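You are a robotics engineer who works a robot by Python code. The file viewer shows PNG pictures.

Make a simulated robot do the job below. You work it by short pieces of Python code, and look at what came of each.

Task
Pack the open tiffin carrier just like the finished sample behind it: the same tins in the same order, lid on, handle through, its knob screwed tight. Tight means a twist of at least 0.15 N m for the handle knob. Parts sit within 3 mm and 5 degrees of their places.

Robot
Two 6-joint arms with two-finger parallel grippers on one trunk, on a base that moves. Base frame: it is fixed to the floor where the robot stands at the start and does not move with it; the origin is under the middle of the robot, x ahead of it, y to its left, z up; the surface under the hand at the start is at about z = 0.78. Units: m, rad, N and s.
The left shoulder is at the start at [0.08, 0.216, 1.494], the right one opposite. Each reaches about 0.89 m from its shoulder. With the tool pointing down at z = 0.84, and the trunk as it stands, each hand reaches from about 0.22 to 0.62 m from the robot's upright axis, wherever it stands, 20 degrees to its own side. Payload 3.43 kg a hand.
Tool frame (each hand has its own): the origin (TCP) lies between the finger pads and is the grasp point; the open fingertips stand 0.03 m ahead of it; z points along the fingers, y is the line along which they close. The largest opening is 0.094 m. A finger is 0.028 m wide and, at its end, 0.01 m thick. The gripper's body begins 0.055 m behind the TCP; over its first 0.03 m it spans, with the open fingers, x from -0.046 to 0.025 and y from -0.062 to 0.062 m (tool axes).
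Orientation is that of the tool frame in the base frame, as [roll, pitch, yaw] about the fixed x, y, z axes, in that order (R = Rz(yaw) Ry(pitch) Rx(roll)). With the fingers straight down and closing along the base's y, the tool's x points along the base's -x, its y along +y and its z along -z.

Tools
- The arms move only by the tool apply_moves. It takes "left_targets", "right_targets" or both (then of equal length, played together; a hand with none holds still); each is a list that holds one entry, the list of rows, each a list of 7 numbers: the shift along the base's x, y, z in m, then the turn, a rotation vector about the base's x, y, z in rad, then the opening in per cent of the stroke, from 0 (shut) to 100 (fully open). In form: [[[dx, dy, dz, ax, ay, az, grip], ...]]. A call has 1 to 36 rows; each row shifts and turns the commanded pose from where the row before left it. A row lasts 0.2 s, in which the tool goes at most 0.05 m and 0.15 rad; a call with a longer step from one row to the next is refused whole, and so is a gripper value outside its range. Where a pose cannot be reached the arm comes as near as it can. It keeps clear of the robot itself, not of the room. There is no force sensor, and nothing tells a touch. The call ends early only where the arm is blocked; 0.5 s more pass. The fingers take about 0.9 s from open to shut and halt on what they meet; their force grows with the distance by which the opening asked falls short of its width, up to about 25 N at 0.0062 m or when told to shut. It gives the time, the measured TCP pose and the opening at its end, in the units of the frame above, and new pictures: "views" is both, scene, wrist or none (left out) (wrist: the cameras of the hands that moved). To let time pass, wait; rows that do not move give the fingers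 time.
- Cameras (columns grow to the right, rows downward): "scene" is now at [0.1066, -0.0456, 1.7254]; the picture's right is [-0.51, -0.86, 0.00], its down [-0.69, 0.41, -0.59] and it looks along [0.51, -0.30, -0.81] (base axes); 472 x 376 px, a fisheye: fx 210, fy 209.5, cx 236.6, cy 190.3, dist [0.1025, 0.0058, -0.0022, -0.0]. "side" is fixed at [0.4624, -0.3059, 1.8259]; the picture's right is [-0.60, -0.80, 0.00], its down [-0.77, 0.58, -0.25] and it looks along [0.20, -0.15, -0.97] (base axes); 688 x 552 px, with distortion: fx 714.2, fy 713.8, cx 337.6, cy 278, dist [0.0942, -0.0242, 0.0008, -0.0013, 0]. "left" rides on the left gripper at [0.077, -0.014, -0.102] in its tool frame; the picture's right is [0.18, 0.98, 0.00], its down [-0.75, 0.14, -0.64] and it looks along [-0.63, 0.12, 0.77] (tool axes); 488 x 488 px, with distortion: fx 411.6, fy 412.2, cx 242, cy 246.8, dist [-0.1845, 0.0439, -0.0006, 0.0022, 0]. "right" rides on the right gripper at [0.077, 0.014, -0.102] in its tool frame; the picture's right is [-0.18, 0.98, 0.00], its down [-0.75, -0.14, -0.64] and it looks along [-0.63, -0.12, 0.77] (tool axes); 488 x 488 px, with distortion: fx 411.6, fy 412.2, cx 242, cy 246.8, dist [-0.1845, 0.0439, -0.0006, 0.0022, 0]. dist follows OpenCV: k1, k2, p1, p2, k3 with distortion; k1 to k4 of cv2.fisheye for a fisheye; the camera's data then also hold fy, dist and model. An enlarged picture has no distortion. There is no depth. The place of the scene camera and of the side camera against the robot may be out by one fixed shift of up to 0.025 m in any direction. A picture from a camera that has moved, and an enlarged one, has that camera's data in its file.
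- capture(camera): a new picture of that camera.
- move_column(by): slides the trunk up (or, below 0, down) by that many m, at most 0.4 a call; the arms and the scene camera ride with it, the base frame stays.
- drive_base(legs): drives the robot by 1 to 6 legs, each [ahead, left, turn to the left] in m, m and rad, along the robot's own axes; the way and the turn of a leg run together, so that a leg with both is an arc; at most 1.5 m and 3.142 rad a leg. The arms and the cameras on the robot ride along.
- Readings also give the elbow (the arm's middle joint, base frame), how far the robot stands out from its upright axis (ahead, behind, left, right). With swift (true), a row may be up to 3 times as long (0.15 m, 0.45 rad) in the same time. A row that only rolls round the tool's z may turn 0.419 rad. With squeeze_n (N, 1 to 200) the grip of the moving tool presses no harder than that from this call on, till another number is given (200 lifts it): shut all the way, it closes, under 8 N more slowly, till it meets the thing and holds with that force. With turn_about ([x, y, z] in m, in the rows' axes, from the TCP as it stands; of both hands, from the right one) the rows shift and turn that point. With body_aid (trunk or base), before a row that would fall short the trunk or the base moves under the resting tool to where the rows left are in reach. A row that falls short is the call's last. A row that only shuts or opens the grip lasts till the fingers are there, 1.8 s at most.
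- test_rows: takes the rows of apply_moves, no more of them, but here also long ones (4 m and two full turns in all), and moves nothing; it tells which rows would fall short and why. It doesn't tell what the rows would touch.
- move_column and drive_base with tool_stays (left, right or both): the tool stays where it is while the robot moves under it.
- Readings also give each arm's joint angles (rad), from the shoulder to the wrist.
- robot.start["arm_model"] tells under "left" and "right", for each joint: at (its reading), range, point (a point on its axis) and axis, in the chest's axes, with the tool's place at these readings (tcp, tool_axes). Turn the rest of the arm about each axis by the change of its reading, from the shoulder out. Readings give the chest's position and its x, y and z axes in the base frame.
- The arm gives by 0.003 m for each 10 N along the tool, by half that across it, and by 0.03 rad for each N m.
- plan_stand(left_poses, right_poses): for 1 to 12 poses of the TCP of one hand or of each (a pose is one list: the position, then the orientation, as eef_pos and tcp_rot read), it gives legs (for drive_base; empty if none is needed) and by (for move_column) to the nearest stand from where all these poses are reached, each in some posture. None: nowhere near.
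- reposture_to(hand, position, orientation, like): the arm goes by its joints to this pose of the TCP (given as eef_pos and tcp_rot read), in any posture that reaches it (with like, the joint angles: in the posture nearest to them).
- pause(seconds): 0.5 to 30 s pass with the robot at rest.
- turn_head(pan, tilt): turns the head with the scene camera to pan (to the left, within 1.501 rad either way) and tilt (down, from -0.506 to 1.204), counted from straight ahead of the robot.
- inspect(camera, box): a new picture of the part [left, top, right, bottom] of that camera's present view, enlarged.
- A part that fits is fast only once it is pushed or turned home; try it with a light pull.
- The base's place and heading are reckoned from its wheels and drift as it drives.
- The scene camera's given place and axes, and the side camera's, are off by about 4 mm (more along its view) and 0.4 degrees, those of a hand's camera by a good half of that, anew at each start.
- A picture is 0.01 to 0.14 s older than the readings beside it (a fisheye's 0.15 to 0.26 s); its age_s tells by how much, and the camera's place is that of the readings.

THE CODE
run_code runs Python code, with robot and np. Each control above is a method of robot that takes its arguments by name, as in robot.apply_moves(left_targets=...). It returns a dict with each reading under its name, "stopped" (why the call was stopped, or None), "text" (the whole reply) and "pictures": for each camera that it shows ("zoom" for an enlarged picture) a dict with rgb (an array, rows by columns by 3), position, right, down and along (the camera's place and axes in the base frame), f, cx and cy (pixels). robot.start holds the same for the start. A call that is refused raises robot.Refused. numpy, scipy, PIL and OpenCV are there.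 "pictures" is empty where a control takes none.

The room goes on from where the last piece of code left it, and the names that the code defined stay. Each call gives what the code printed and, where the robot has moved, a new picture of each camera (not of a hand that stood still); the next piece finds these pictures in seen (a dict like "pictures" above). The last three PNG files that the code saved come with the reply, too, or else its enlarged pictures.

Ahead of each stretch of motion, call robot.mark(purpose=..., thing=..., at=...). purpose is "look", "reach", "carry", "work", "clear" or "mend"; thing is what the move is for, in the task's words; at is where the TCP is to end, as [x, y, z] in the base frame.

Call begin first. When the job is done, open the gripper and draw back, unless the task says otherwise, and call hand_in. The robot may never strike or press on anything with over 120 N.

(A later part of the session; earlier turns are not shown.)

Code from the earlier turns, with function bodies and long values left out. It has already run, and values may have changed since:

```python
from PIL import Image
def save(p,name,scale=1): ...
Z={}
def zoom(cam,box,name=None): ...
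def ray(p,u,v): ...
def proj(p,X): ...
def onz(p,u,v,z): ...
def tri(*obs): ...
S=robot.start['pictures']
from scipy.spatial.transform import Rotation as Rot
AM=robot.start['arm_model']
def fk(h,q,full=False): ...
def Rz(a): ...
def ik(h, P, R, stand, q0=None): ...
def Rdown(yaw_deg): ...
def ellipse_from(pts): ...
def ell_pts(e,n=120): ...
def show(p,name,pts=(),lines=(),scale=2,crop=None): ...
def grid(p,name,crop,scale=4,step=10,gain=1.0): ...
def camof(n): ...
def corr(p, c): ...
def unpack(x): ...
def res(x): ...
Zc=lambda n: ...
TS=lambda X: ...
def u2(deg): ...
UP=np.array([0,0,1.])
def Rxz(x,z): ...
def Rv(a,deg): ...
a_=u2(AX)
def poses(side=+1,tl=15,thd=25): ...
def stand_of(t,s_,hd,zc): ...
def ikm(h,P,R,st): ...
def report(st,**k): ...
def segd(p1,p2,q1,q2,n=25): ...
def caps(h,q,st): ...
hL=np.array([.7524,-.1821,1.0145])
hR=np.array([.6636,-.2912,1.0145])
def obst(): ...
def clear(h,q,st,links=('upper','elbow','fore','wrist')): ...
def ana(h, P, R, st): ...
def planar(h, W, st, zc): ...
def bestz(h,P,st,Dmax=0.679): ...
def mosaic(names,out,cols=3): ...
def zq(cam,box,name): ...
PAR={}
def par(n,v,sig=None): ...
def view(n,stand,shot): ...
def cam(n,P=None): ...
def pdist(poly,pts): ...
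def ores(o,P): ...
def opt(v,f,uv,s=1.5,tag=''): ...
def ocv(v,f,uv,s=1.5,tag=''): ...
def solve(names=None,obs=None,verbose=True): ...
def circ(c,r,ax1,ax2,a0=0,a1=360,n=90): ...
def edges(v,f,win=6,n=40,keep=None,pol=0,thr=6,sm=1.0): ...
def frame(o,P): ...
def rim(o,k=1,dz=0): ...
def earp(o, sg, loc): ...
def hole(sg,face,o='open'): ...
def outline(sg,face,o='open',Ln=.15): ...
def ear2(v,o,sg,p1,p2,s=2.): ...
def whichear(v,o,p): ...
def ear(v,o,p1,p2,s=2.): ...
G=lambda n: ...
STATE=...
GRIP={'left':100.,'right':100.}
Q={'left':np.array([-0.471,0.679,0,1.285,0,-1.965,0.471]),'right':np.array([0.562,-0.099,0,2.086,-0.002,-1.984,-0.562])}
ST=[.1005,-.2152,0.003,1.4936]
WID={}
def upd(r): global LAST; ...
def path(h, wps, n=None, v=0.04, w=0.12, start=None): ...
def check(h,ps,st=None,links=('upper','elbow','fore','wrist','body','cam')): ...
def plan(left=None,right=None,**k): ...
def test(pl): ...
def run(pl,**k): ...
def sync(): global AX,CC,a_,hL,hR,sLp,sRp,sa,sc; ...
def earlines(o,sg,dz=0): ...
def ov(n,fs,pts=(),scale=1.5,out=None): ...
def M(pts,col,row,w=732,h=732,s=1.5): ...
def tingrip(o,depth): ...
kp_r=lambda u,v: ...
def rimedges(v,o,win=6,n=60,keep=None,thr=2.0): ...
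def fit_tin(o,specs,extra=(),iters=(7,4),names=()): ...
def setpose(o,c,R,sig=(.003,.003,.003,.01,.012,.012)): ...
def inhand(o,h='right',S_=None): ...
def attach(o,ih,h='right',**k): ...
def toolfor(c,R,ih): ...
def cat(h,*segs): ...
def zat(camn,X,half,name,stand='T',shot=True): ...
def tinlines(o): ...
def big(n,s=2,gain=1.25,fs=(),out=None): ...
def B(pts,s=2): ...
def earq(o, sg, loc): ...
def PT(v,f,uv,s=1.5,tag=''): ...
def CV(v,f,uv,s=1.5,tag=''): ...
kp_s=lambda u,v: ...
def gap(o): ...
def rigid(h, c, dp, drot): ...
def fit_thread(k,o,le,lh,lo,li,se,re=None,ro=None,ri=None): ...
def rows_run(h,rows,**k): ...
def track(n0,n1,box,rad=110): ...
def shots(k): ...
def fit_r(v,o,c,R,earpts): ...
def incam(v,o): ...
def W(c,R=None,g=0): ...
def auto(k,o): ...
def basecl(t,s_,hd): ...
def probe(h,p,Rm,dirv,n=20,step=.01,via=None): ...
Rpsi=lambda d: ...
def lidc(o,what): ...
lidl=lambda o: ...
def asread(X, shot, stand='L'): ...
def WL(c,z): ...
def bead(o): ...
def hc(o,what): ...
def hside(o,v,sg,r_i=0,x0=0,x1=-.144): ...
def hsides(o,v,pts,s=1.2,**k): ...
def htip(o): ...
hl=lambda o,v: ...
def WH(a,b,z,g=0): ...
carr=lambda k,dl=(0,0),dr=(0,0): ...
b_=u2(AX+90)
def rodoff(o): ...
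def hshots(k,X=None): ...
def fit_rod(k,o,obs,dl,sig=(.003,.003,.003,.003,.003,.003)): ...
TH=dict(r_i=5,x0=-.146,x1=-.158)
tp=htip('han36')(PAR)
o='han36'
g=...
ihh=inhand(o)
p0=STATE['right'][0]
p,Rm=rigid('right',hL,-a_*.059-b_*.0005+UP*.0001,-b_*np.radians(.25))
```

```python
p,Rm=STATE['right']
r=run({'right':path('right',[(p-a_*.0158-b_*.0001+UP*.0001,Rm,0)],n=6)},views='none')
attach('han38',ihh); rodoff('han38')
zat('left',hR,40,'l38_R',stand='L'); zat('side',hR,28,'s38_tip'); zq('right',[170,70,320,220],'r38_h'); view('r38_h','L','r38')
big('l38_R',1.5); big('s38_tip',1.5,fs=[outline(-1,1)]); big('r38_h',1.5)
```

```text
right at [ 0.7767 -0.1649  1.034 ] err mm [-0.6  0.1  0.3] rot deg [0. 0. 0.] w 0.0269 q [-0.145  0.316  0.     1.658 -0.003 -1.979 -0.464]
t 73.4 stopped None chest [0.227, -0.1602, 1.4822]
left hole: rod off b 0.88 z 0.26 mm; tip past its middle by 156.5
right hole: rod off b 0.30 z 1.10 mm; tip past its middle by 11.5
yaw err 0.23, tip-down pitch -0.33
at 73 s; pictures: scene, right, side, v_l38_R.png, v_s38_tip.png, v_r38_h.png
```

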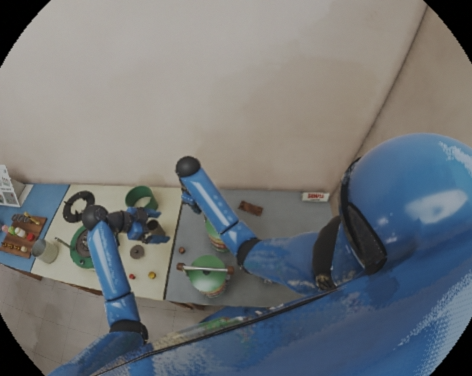

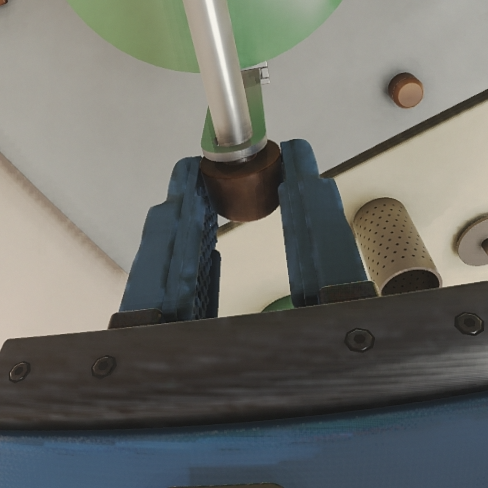

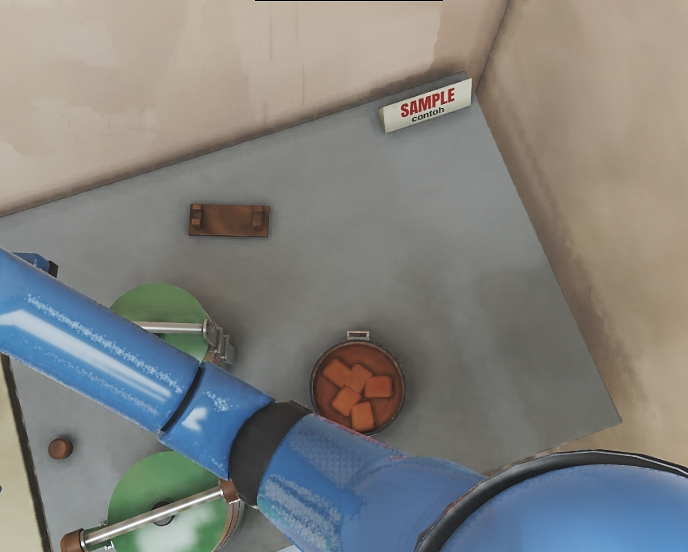

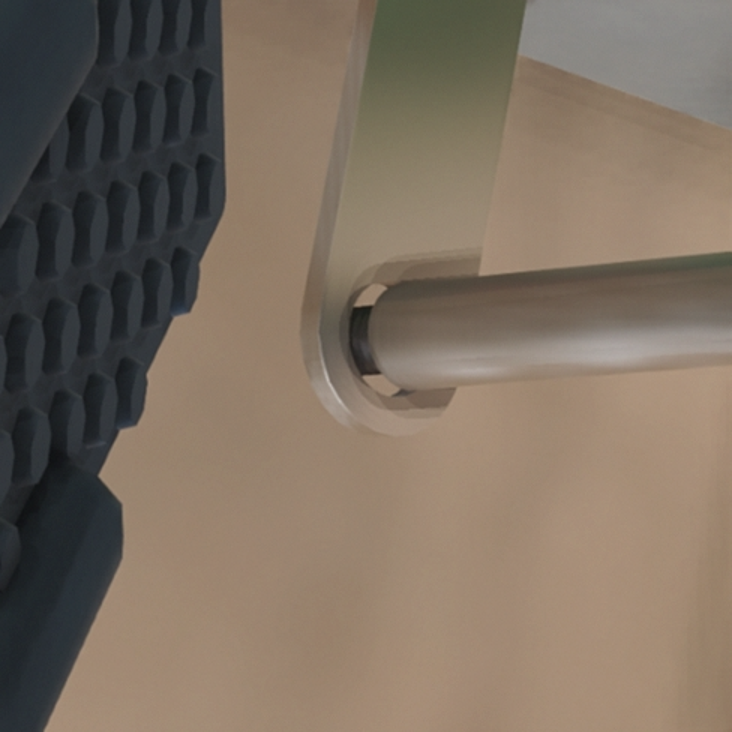

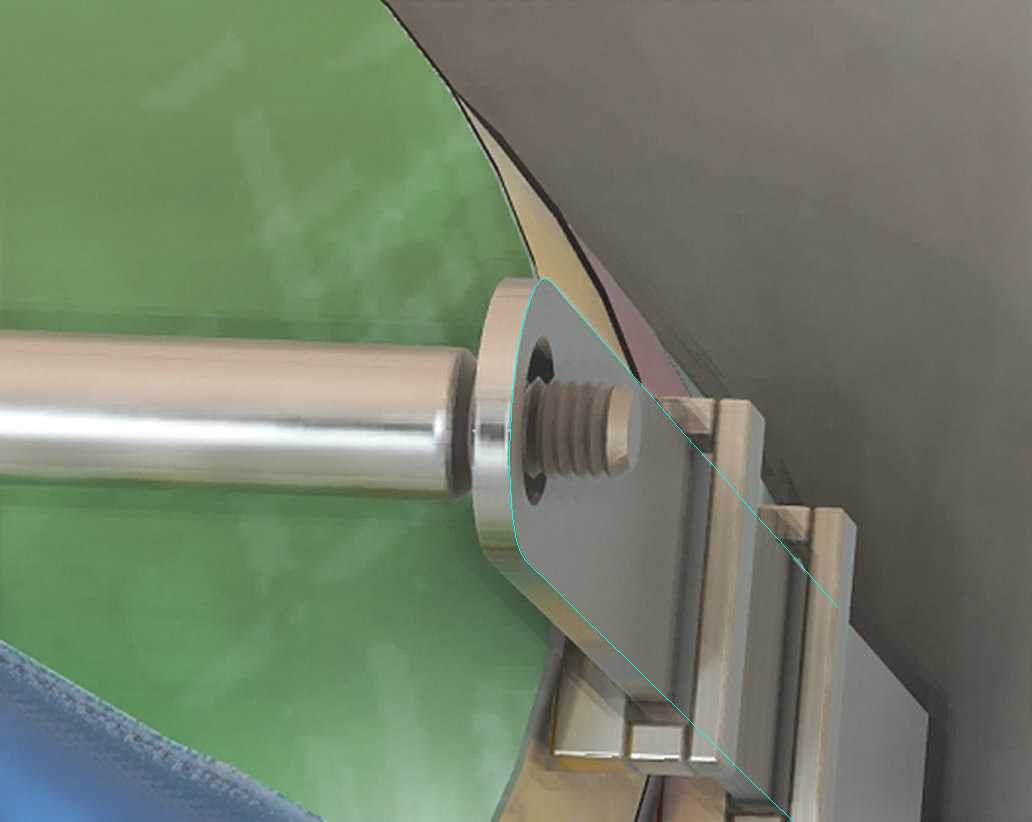

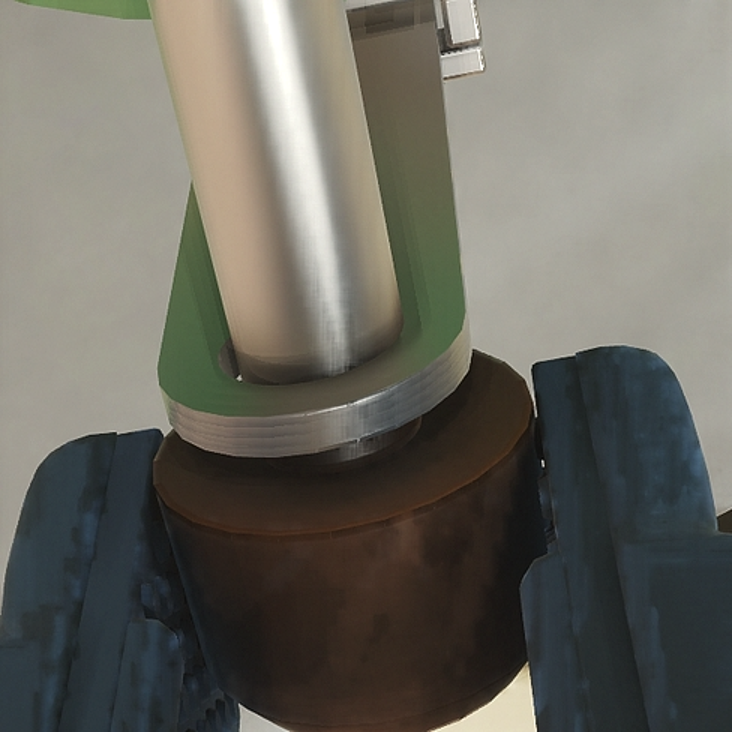

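```python
d=-a_*.0035-b_*.0003
r=rows_run('right',[[d[0]/3,d[1]/3,0,0,0,0,0]]*3,views='none')
zat('side',hR,28,'s39_tip'); zq('right',[170,70,320,220],'r39_h'); view('r39_h','L','r39')
big('s39_tip',1.5,fs=[outline(-1,1)]); big('r39_h',1.5)
```

```text
right [ 0.7749 -0.1667  1.0338] rpy [-3.141, -0.006, -2.262] w 0.0269 q [-0.14   0.307  0.     1.669 -0.003 -1.983 -0.468] t 74.2 stopped None
at 74 s; pictures: scene, side, v_s39_tip.png, v_r39_h.png
```

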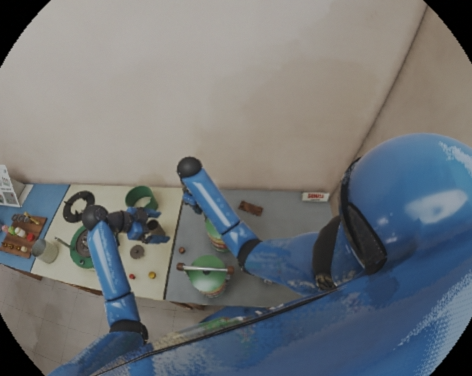

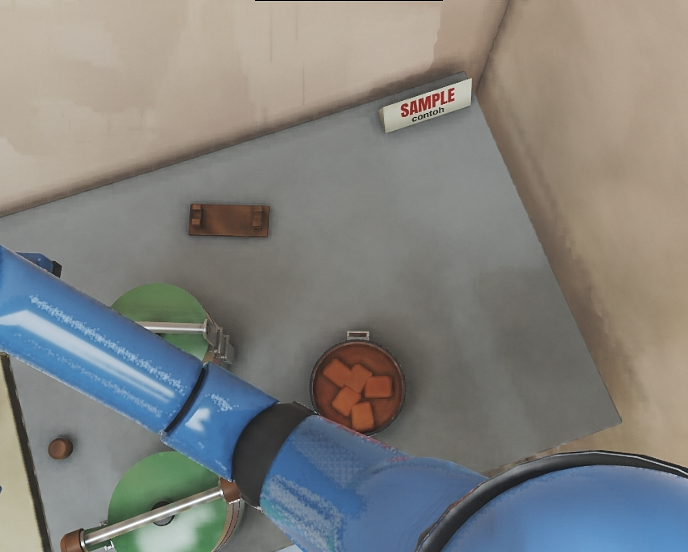

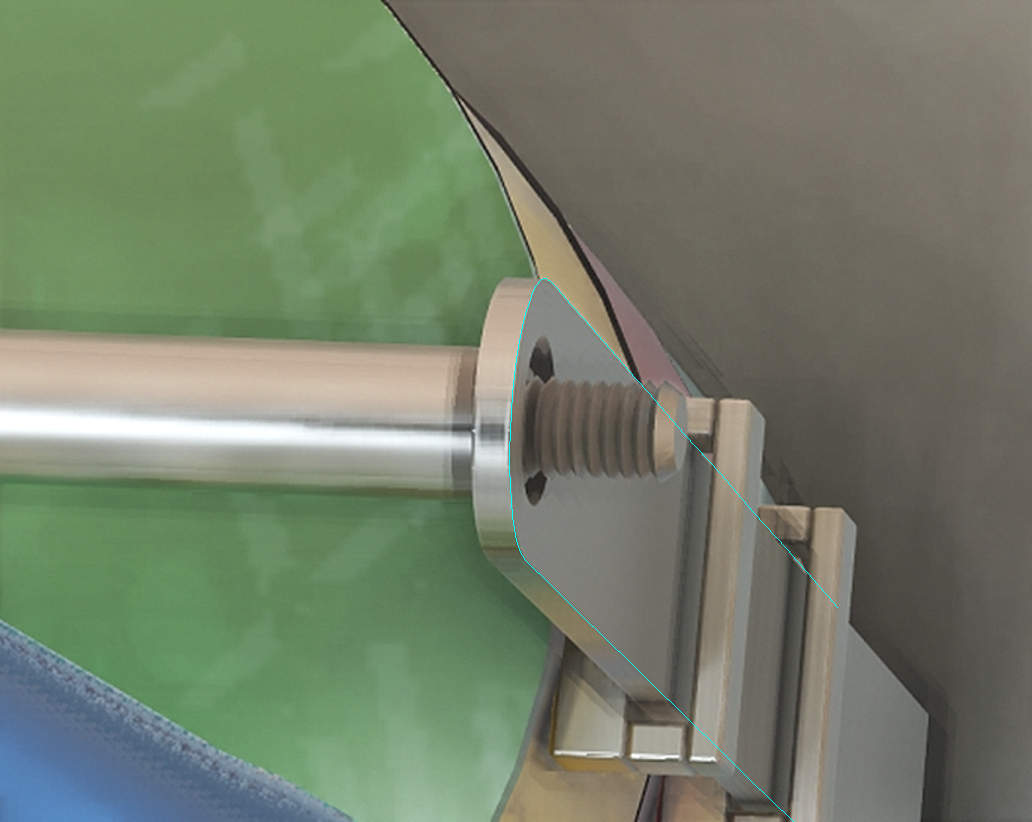

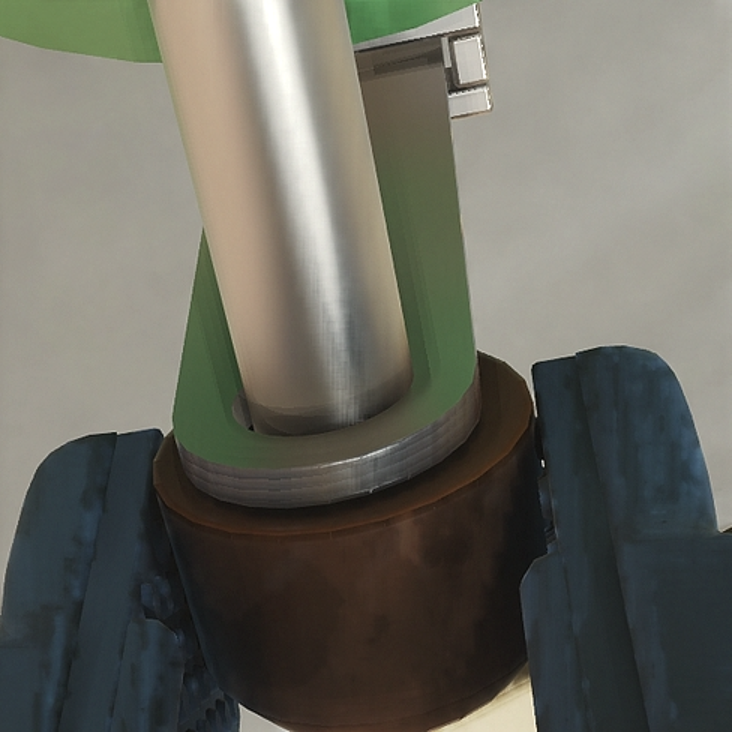

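```python
Z['r38_full']=dict(seen['right']) if 'right' in seen else None
pr=robot.capture(camera='right')['pictures']['right']; print('cup',tri((S['left'],294,278),(pr,409,290)))
KW=np.array([.7089,-.0359,.7988]); KG=KW+[.0045,.002,0]; KG[2]=.814
p,Rm=STATE['right']; pL,RL=STATE['left']
LW=np.array([.76,.16,1.065])
rr,pr_=cat('right',([(p+a_*.003,Rm,55)],dict(n=2)),([(p+a_*.04,Rm,55),(np.array([.785,-.095,1.035]),Rpsi(270),55),(np.array([.735,-.045,1.005]),Rpsi(325),55),(KG+[0,0,.11],Rpsi(350),55),(KG+UP*.04,Rpsi(350),55)],dict(v=.04,w=.135)))
rr[0][6]=55.
n=len(rr); lr,lp=path('left',[(np.array([.725,.08,1.085]),Rot.from_rotvec(Rot.from_matrix(Rpsi(51)@RL.T).as_rotvec()*.5).as_matrix()@RL,80),(LW,Rpsi(51),60)],n=10)
lr+= [[0,0,0,0,0,0,60.]]*(n-len(lr)); lp+=[lp[-1]]*(n-len(lp))
pl={'right':(rr,pr_),'left':(lr,lp)}; test(pl)
q=Q['right'].copy()
for p_,R_ in pr_+[(KG,Rpsi(350))]:
    q,e,m=ik('right',p_,R_,ST,q); c1=clear('right',q,ST,('upper','elbow','fore')); c2=clear('right',q,ST,('wrist','body','cam')); print(p_,'%.3f %s %.3f %s'%(*c1,*c2),round(q[5],2),round(q[6],2))
```

```text
cup (array([0.8161, 0.0618, 0.8848]), [0.0018, 0.0018])
right 22 rows; ik err 0.0000 margin 0.03 clear 0.042 fore-sh q end [-0.46  0.38  0.    0.99  0.   -1.37 -2.24]
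left 22 rows; ik err 0.0133 margin 0.00 clear 0.137 body-sh q end [-0.09  0.52  0.    1.43 -0.   -1.95 -2.43]
left hand would fall short: row 4, 5, 6, 7 (row 4: joint 5 at its end (1 is at the shoulder); short by 0.018 m and 0.105 rad; another posture of the arm reaches the last pose; with body_aid the robot looks for a place from which the rows are in reach)
[ 0.7759 -0.1655  1.0338] 0.075 fore-sh 0.055 body-uL -1.98 -0.47
[ 0.7768 -0.1644  1.0338] 0.076 fore-sh 0.055 body-uL -1.97 -0.47
[ 0.7912 -0.1486  1.0338] 0.082 fore-sh 0.064 body-uL -1.95 -0.45
[ 0.8002 -0.131   1.0338] 0.089 fore-sh 0.075 body-uL -1.92 -0.47
[ 0.7988 -0.1203  1.034 ] 0.090 fore-sh 0.080 body-uL -1.92 -0.58
[ 0.7962 -0.1126  1.0343] 0.089 fore-sh 0.084 body-uL -1.92 -0.69
[ 0.7926 -0.1065  1.0346] 0.089 fore-sh 0.086 body-uL -1.92 -0.81
[ 0.7887 -0.1009  1.0349] 0.087 fore-sh 0.088 body-uL -1.92 -0.93
[ 0.7846 -0.0943  1.035 ] 0.086 fore-sh 0.091 body-uL -1.92 -1.05
[ 0.7797 -0.0867  1.0342] 0.085 fore-sh 0.093 body-uL -1.92 -1.16
[ 0.7736 -0.079   1.0323] 0.083 fore-sh 0.095 body-uL -1.91 -1.27
[ 0.7665 -0.0713  1.0292] 0.080 fore-sh 0.095 cam-uL -1.91 -1.38
[ 0.7589 -0.064   1.025 ] 0.077 fore-sh 0.094 cam-uL -1.9 -1.49
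[ 0.7511 -0.0571  1.0198] 0.074 fore-sh 0.094 cam-uL -1.89 -1.6
[ 0.7435 -0.051   1.0136] 0.071 fore-sh 0.094 cam-uL -1.87 -1.72
[ 0.7363 -0.0458  1.0065] 0.068 fore-sh 0.095 cam-uL -1.85 -1.83
[ 0.7287 -0.0413  0.9939] 0.065 fore-sh 0.091 body-uL -1.82 -1.94
[ 0.7202 -0.0371  0.9699] 0.059 fore-sh 0.086 body-sh -1.76 -2.06
[ 0.7143 -0.0343  0.9397] 0.055 fore-sh 0.080 body-sh -1.67 -2.18
[ 0.7134 -0.0339  0.9074] 0.051 fore-sh 0.073 body-sb -1.56 -2.24
[ 0.7134 -0.0339  0.8735] 0.046 fore-sh 0.065 body-sb -1.44 -2.24
[ 0.7134 -0.0339  0.854 ] 0.042 fore-sh 0.064 body-sb -1.37 -2.24
[ 0.7134 -0.0339  0.814 ] 0.036 fore-sh 0.063 body-sb -1.19 -2.24
at 74 s; pictures: scene, side
```

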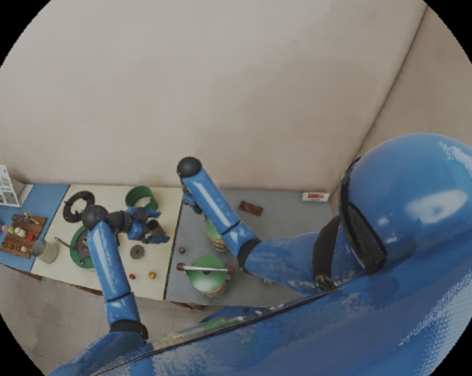

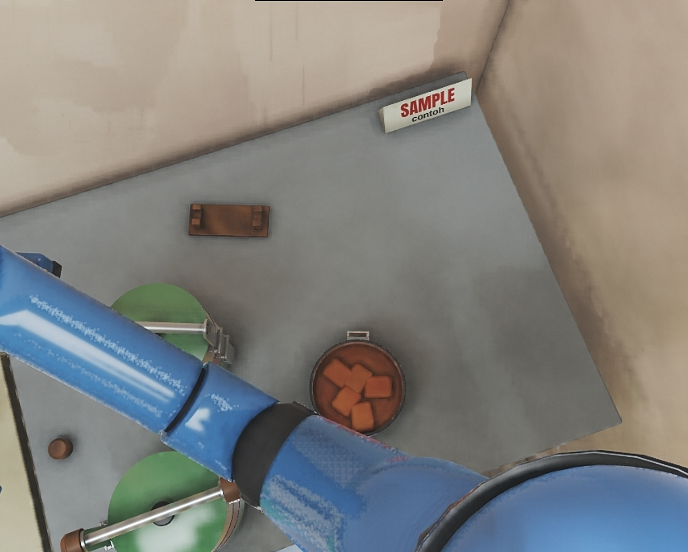

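```python
import inspect as _i
print(STATE,Q,GRIP,WID)
print(hL,hR,a_,b_,KG,LW)
print(np.round(np.array(rr),4))
```

```text
{'left': (array([ 0.6927, -0.0113,  1.0891]), array([[-0.171 ,  0.9757,  0.1369],
       [ 0.7605,  0.219 , -0.6113],
       [-0.6265, -0.0005, -0.7795]])), 'right': (array([ 0.7749, -0.1667,  1.0338]), array([[-0.6375, -0.7705, -0.0034],
       [-0.7705,  0.6375, -0.005 ],
       [ 0.006 , -0.0006, -1.    ]]))} {'left': array([-0.166,  0.239,  0.   ,  1.805,  0.707, -1.864, -1.182]), 'right': array([-0.14 ,  0.307,  0.   ,  1.669, -0.003, -1.983, -0.468])} {'left': 100.0, 'right': 0.0} {'left': 0.0939, 'right': 0.0269}
[ 0.7612 -0.1817  1.0105] [ 0.6692 -0.2938  1.0105] [0.6346 0.7729 0.    ] [-0.7729  0.6346  0.    ] [ 0.7134 -0.0339  0.814 ] [0.76  0.16  1.065]
[[ 0.001   0.0012  0.      0.      0.      0.     55.    ]
 [ 0.001   0.0012  0.      0.      0.      0.     55.    ]
 [ 0.0144  0.0158  0.      0.      0.      0.     55.    ]
 [ 0.0089  0.0176  0.      0.0004 -0.0001  0.0463 55.    ]
 [-0.0014  0.0107  0.0002  0.0011 -0.0003  0.1316 55.    ]
 [-0.0026  0.0077  0.0003  0.0011 -0.0003  0.1316 55.    ]
 [-0.0035  0.006   0.0003  0.0011 -0.0003  0.1316 55.    ]
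 [-0.004   0.0057  0.0003  0.0011 -0.0003  0.1316 55.    ]
 [-0.0041  0.0066  0.0001  0.001  -0.0003  0.1316 55.    ]
 [-0.0049  0.0075 -0.0007  0.      0.      0.1316 55.    ]
 [-0.0061  0.0077 -0.002   0.      0.      0.1316 55.    ]
 [-0.007   0.0077 -0.0031  0.      0.      0.1316 55.    ]
 [-0.0076  0.0074 -0.0042  0.      0.      0.1316 55.    ]
 [-0.0078  0.0069 -0.0052  0.      0.      0.1316 55.    ]
 [-0.0077  0.0061 -0.0062  0.      0.      0.1316 55.    ]
 [-0.0072  0.0051 -0.0071  0.      0.      0.1316 55.    ]
 [-0.0076  0.0045 -0.0126  0.      0.      0.1316 55.    ]
 [-0.0085  0.0043 -0.024   0.      0.      0.1316 55.    ]
 [-0.0059  0.0028 -0.0301  0.      0.      0.1316 55.    ]
 [-0.0009  0.0004 -0.0324  0.      0.      0.0665 55.    ]
 [ 0.      0.     -0.0338  0.      0.      0.     55.    ]
 [ 0.      0.     -0.0195  0.      0.      0.     55.    ]]
at 74 s; pictures: none, as the robot has not moved
```

```python
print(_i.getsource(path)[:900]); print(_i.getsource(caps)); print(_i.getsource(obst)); print(ST)
print(AM['left']['range'],AM['right']['range'])
for c in ['scene','side','right']:
    Image.fromarray(robot.capture(camera=c)['pictures'][c]['rgb']).resize((944,752) if c=='scene' else (1032,828) if c=='side' else (732,732),Image.BICUBIC).save(c+'.png')
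```

```text
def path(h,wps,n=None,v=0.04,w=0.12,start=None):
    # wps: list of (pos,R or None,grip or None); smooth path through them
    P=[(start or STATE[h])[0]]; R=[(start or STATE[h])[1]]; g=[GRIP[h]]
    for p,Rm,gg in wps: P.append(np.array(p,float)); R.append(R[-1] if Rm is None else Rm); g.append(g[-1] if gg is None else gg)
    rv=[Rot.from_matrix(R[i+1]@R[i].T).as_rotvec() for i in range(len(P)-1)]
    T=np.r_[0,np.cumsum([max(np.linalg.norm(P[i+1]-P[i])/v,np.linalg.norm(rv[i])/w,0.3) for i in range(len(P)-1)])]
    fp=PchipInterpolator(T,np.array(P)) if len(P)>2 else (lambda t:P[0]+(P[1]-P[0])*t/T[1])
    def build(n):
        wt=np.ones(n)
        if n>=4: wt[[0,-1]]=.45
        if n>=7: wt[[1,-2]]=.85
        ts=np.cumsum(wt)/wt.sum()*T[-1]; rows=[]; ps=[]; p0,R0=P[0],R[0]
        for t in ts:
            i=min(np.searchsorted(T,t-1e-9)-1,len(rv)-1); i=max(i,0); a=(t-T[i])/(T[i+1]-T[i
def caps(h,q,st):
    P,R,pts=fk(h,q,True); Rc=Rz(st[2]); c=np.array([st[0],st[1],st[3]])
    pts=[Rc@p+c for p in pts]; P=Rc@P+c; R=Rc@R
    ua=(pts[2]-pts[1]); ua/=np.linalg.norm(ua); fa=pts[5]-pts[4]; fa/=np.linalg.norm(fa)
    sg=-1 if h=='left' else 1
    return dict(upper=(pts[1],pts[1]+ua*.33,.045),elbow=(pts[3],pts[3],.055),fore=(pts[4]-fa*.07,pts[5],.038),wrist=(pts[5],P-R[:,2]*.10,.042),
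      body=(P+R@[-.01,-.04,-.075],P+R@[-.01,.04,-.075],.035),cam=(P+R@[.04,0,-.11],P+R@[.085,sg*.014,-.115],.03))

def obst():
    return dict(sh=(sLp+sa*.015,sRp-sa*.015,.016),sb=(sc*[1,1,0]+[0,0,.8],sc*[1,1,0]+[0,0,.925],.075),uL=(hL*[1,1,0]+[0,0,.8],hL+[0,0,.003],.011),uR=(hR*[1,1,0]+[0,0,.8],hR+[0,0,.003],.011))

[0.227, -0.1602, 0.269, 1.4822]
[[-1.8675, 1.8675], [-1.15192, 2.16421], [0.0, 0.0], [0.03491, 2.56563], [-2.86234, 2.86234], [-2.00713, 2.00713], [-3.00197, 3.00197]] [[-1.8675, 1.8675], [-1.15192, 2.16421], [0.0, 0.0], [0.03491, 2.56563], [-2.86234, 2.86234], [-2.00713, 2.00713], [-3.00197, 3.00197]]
at 74 s; pictures: scene.png, side.png, right.png
```

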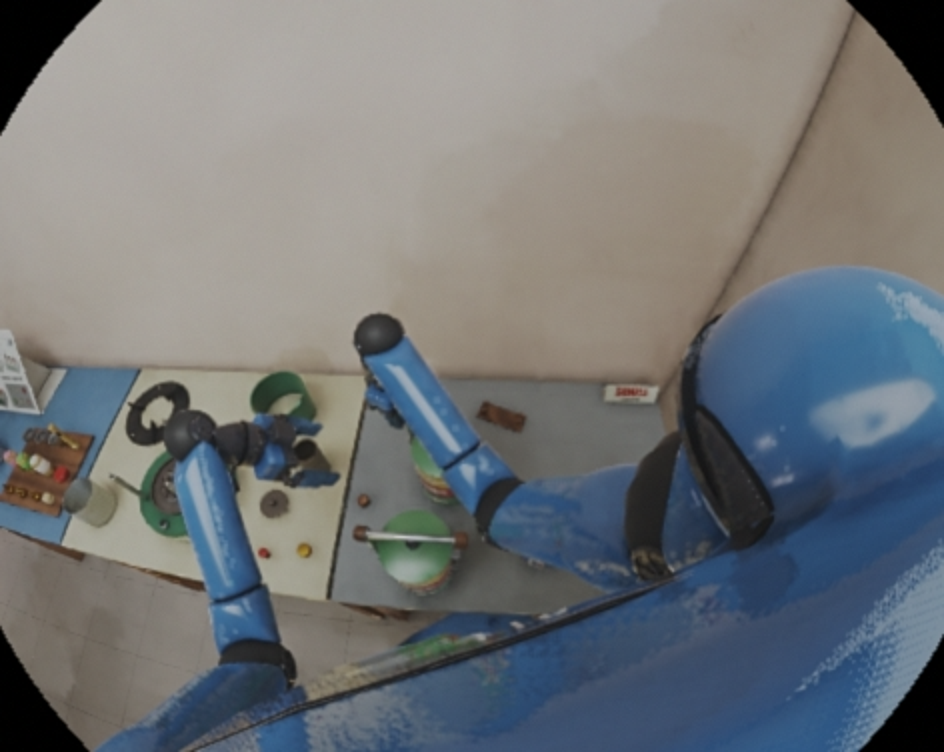

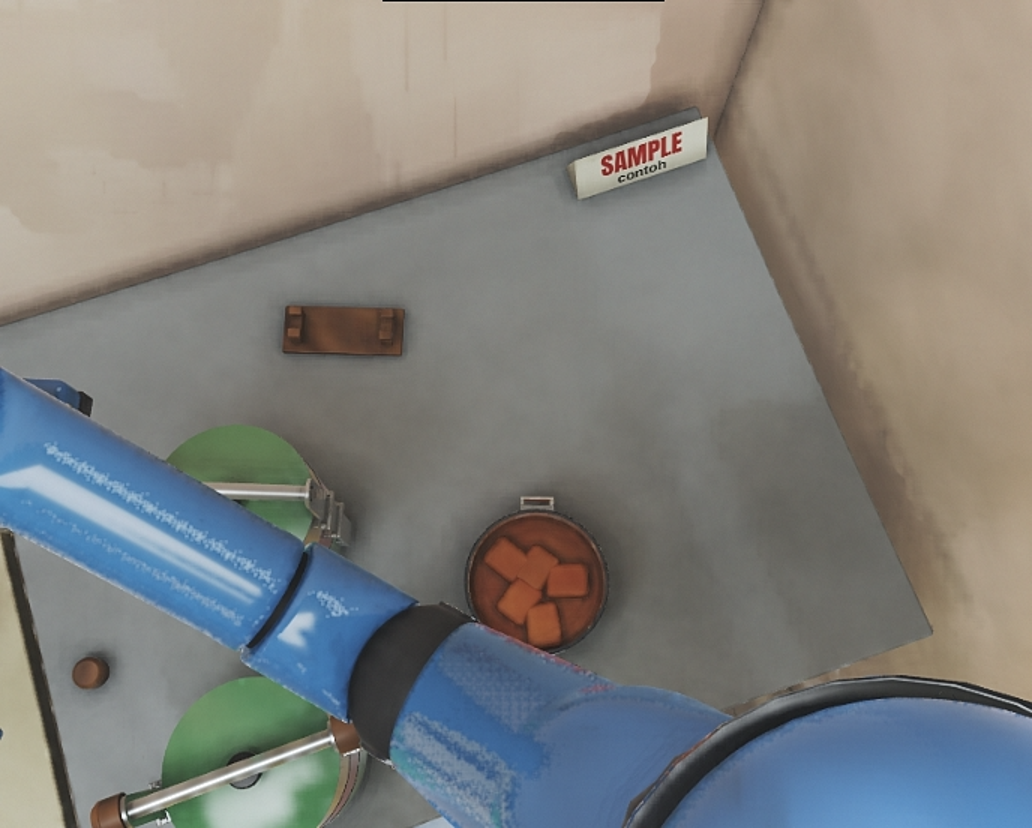

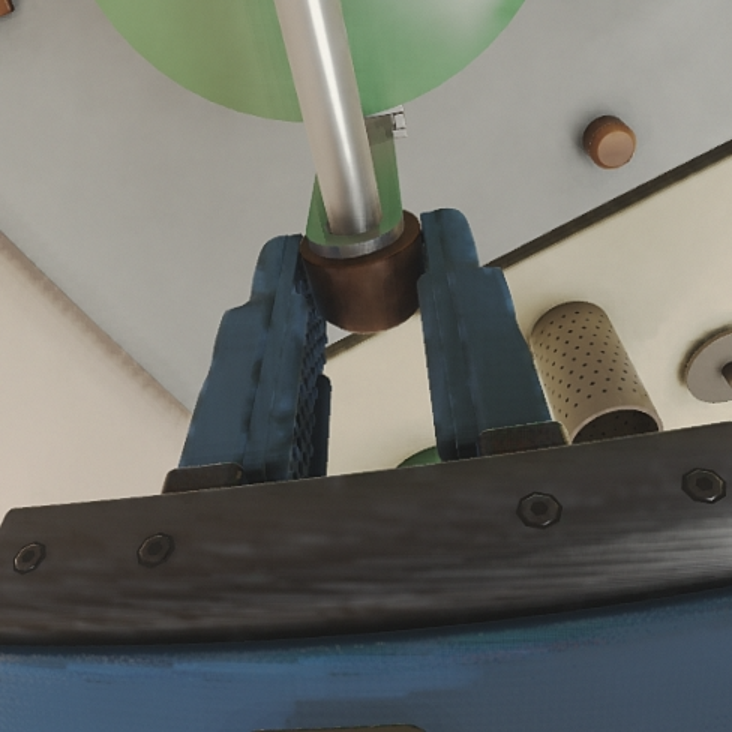

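```python
from scipy.spatial.transform import Slerp
R0=STATE['left'][1]; R1=Rpsi(51)
sl=Slerp([0,1],Rot.from_matrix([R0,R1]))
print('angle',np.linalg.norm(Rot.from_matrix(R1@R0.T).as_rotvec()))
for LWt in [(0.76,0.16,1.065),(0.77,0.16,1.055),(0.78,0.15,1.06)]:
  for mid,fr in [((0.735,0.10,1.07),.35),((0.745,0.12,1.06),.4),((0.75,0.12,1.06),.3)]:
    rl,pl_=path('left',[(mid,sl(fr).as_matrix(),85),(LWt,R1,60)],n=10)
    print(LWt,mid,fr,end=' '); check('left',pl_)
```

```text
angle 1.1133880674636616
(0.76, 0.16, 1.065) (0.735, 0.1, 1.07) 0.35 left 10 rows; ik err 0.0000 margin 0.00 clear 0.142 body-sh q end [-0.09  0.52  0.    1.43 -0.   -1.95 -2.43]
(0.76, 0.16, 1.065) (0.745, 0.12, 1.06) 0.4 left 10 rows; ik err 0.0000 margin 0.03 clear 0.142 body-sh q end [-0.09  0.52  0.    1.43 -0.   -1.95 -2.43]
(0.76, 0.16, 1.065) (0.75, 0.12, 1.06) 0.3 left 10 rows; ik err 0.0000 margin 0.04 clear 0.144 body-sh q end [-0.09  0.52  0.    1.43 -0.   -1.95 -2.43]
(0.77, 0.16, 1.055) (0.735, 0.1, 1.07) 0.35 left 10 rows; ik err 0.0000 margin 0.01 clear 0.142 body-sh q end [-0.1   0.54  0.    1.36 -0.   -1.9  -2.42]
(0.77, 0.16, 1.055) (0.745, 0.12, 1.06) 0.4 left 10 rows; ik err 0.0000 margin 0.04 clear 0.142 body-sh q end [-0.1   0.54  0.    1.36 -0.   -1.9  -2.42]
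(0.77, 0.16, 1.055) (0.75, 0.12, 1.06) 0.3 left 10 rows; ik err 0.0000 margin 0.06 clear 0.144 body-sh q end [-0.1   0.54  0.    1.36 -0.   -1.9  -2.42]
(0.78, 0.15, 1.06) (0.735, 0.1, 1.07) 0.35 left 10 rows; ik err 0.0000 margin 0.01 clear 0.142 body-sh q end [-0.12  0.57  0.    1.33 -0.   -1.9  -2.4 ]
(0.78, 0.15, 1.06) (0.745, 0.12, 1.06) 0.4 left 10 rows; ik err 0.0000 margin 0.04 clear 0.142 body-sh q end [-0.12  0.57  0.    1.33 -0.   -1.9  -2.4 ]
(0.78, 0.15, 1.06) (0.75, 0.12, 1.06) 0.3 left 10 rows; ik err 0.0000 margin 0.06 clear 0.144 body-sh q end [-0.12  0.57  0.    1.33 -0.   -1.9  -2.4 ]
at 74 s; pictures: none, as the robot has not moved
```

```python
LW=np.array([0.77,0.16,1.06])
rl,pl_=path('left',[((0.75,0.12,1.06),sl(.3).as_matrix(),85),(LW,R1,60)],n=11)
n=len(rr); rl=rl+[[0,0,0,0,0,0,60.]]*(n-len(rl)); pl_=pl_+[pl_[-1]]*(n-len(pl_))
pl={'left':(rl,pl_),'right':(rr,pr_)}
def gap(psl,psr):
    ql,qr=Q['left'].copy(),Q['right'].copy(); out=[]
    for (p,R),(p2,R2) in zip(psl,psr):
        ql=ik('left',p,R,ST,ql)[0]; qr=ik('right',p2,R2,ST,qr)[0]
        A=caps('left',ql,ST); Bc=caps('right',qr,ST)
        A['fing']=(p-R[:,2]*.05,p+R[:,2]*.02,.035); Bc['fing']=(p2-R2[:,2]*.05,p2+R2[:,2]*.02,.035)
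        out.append(min((round(segd(a[0],a[1],b[0],b[1])-a[2]-b[2],3),i+'-'+j) for i,a in A.items() for j,b in Bc.items()))
    return out
print(gap(pl_,pr_)); test(pl); print(pr_[-1])
```

```text
[(np.float64(0.075), 'fing-body'), (np.float64(0.111), 'fing-body'), (np.float64(0.138), 'fing-body'), (np.float64(0.149), 'fing-body'), (np.float64(0.154), 'fing-body'), (np.float64(0.161), 'fing-body'), (np.float64(0.167), 'body-body'), (np.float64(0.163), 'body-body'), (np.float64(0.152), 'body-body'), (np.float64(0.135), 'body-body'), (np.float64(0.118), 'body-body'), (np.float64(0.106), 'body-body'), (np.float64(0.096), 'body-body'), (np.float64(0.088), 'body-body'), (np.float64(0.083), 'body-body'), (np.float64(0.081), 'body-body'), (np.float64(0.085), 'body-body'), (np.float64(0.092), 'fing-body'), (np.float64(0.095), 'fing-body'), (np.float64(0.104), 'fing-body'), (np.float64(0.112), 'body-wrist'), (np.float64(0.119), 'body-wrist')]
left 22 rows; ik err 0.0000 margin 0.05 clear 0.142 body-sh q end [-0.1   0.55  0.    1.37 -0.   -1.92 -2.42]
right 22 rows; ik err 0.0000 margin 0.03 clear 0.042 fore-sh q end [-0.46  0.38  0.    0.99  0.   -1.37 -2.24]
every row is in reach
(array([ 0.7134, -0.0339,  0.854 ]), array([[ 0.9848, -0.1736,  0.    ],
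       [-0.1736, -0.9848,  0.    ],
       [ 0.    ,  0.    , -1.    ]]))
at 74 s; pictures: scene, side
```

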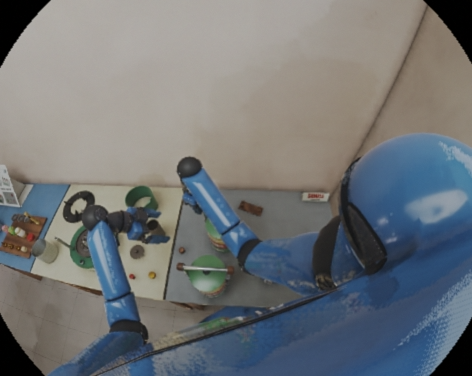

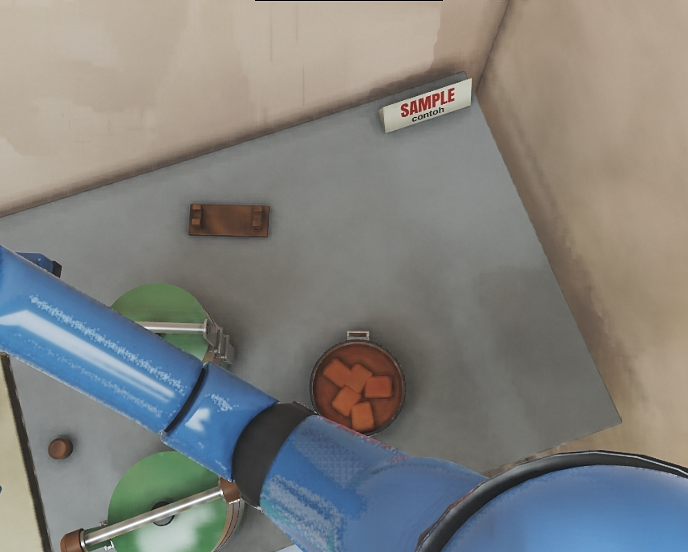

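```python
robot.mark(purpose="clear",thing="handle",at=[0.7749,-0.1667,1.0338])
rows_run('right',[[0,0,0,0,0,0,55]],views='none')
rr2=[list(np.r_[np.array(rr[0][:6])+np.array(rr[1][:6])+np.array(rr[2][:6])*.5,55]),list(np.r_[np.array(rr[2][:6])*.5,55])]+[list(x) for x in rr[3:]]
rr2=[[float(v) for v in x] for x in rr2]
pl={'left':(rl[:len(rr2)],pl_[:len(rr2)]),'right':(rr2,pr_[1:])}
robot.mark(purpose="reach",thing="handle knob",at=[0.7134,-0.0339,0.854])
r=run(pl,views='none')
zat('right',[0.7089,-0.0359,0.79],70,'r40_k',stand='L'); big('r40_k',1.6)
```

```text
right [ 0.7724 -0.1673  1.0341] rpy [3.141, -0.008, -2.262] w 0.0522 q [-0.14   0.304  0.     1.672 -0.003 -1.983 -0.468] t 75.0 stopped None
left at [0.7722 0.1597 1.0597] err mm [ 2.2 -0.3 -0.3] rot deg [-0.22 -0.09 -0.29] w 0.0558 q [-0.099  0.55   0.     1.368  0.003 -1.916 -2.429]
right at [ 0.7137 -0.0343  0.8537] err mm [ 0.3 -0.4 -0.3] rot deg [-0.28 -0.07 -0.08] w 0.0522 q [-0.456  0.37   0.     1.007 -0.003 -1.379 -2.236]
t 80.3 stopped None chest [0.2268, -0.1599, 1.4822]
at 80 s; pictures: scene, right, left, side, v_r40_k.png
```

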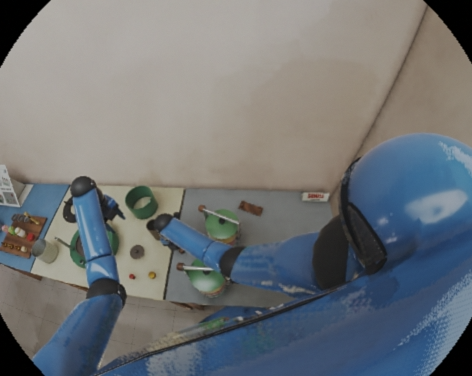

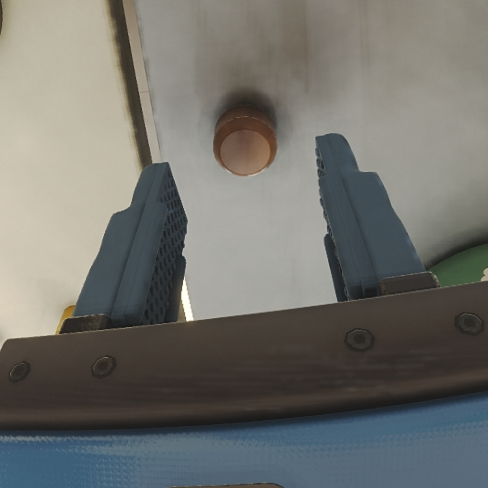

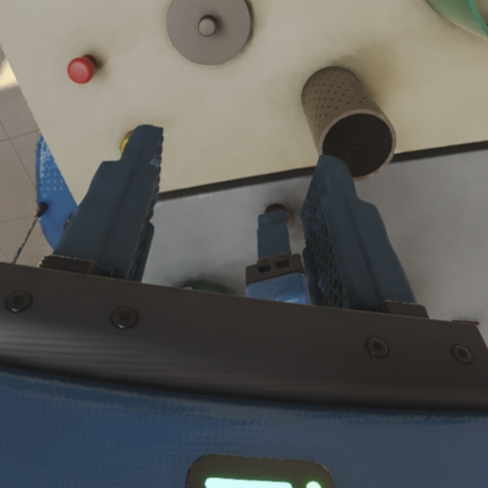

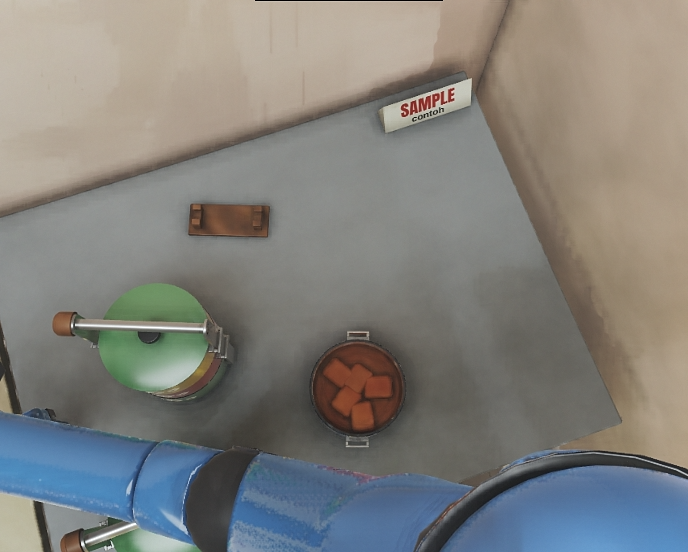

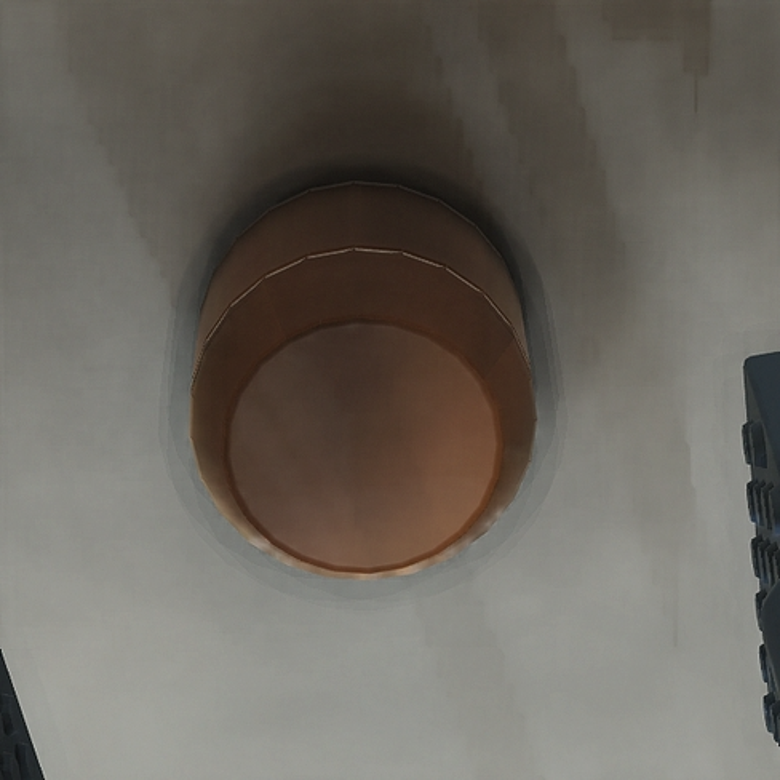

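```python
X_,Y_=np.array([1.,0,0]),np.array([0,1.,0])
par('shot_r40',np.zeros(6),[1e-5]*6)
par('kn40',[0.711,-0.035,0.78],[.01,.01,.002]); par('knd',[.0138,.0138,.011,.01,.02],[.001,.001,.003,.005,.005])
def kc(o,i):
    def f(P):
        d=P['knd']; c,R=(P[o],np.eye(3)) if len(P[o])==3 else (P[o][:3],Rot.from_rotvec(P[o][3:]).as_matrix())
        return circ(c+R[:,2]*[0,d[3],d[4]][i],d[i],R[:,0],R[:,1])
    return f
ob40=[CV('r40_k',kc('kn40',0),B([(362,182),(327,187),(402,187),(288,200),(440,202),(255,222),(475,226),(228,255),(502,260)],1.6),tag='bot'),
CV('r40_k',kc('kn40',1),B([(355,249),(307,258),(402,253),(266,277),(445,268),(232,303),(483,293),(207,345),(515,330),(192,392),(536,420),(365,579)],1.6),tag='mid'),
CV('r40_k',kc('kn40',2),B([(362,323),(300,340),(430,340),(230,440),(499,440),(365,570)],1.6),tag='top')]
solve(['kn40','knd'],ob40)
big('r40_k',1.6,fs=[kc('kn40',i) for i in range(3)])
print(asread(PAR['kn40'],'r40'),STATE['right'][0])
p,Rm=STATE['right']; print('tool frame',Rm.T@(asread(PAR['kn40'],'r40')-p))
```

```text
cost 4.1 n 35
  kn40 [ 0.7094 -0.0324  0.7801] +- [0.0009 0.0003 0.0019]
  knd [0.0136 0.014  0.0105 0.015  0.0204] +- [0.0003 0.0002 0.0001 0.0009 0.0008]
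r40_k:bot 0.3 | r40_k:mid 1.2 | r40_k:top 0.4
[ 0.7118 -0.0332  0.7801] [ 0.7137 -0.0343  0.8537]
tool frame [-0.0022 -0.0011  0.0736]
at 80 s; pictures: v_r40_k.png
```

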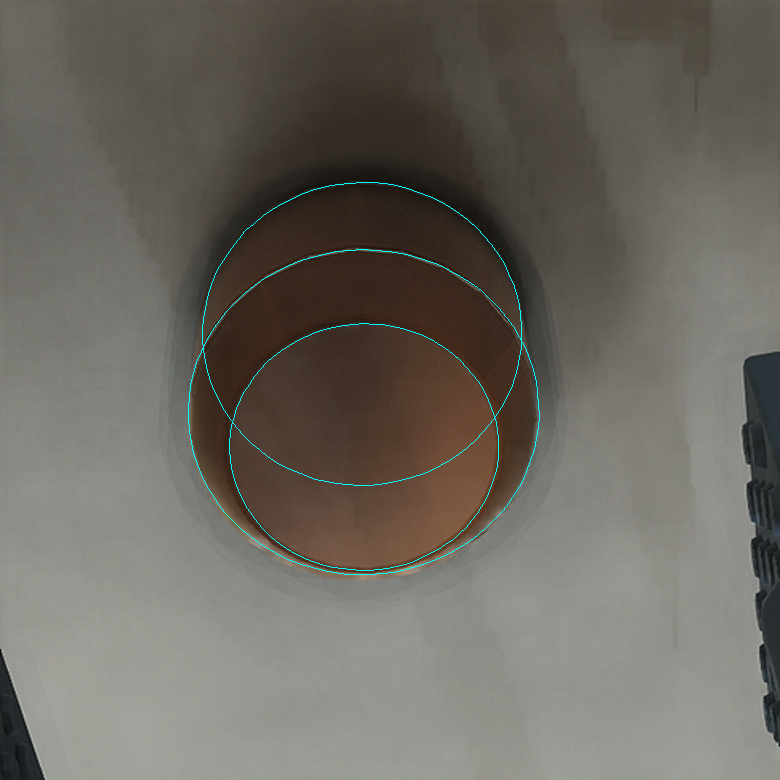

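```python
KG=np.array([0.7118,-0.0332,0.8142])
robot.mark(purpose="reach",thing="handle knob",at=[float(x) for x in KG])
pl=plan(right=[(KG,Rpsi(350),45)],v=0.015); r=run(pl,views='none')
zat('right',[0.7118,-0.0332,0.79],90,'r41_k',stand='L'); par('shot_r41',np.zeros(6),[.0004]*3+[.0012]*3); big('r41_k',1.6,fs=[kc('kn40',i) for i in range(3)])
```

```text
right at [ 0.7097 -0.0333  0.8141] err mm [-2.1 -0.1 -0.1] rot deg [ 0.15 -0.03  0.37] w 0.0419 q [-0.457  0.429  0.     0.778  0.002 -1.206 -2.244]
t 82.4 stopped None chest [0.2268, -0.16, 1.4822]
at 82 s; pictures: scene, right, side, v_r41_k.png
```

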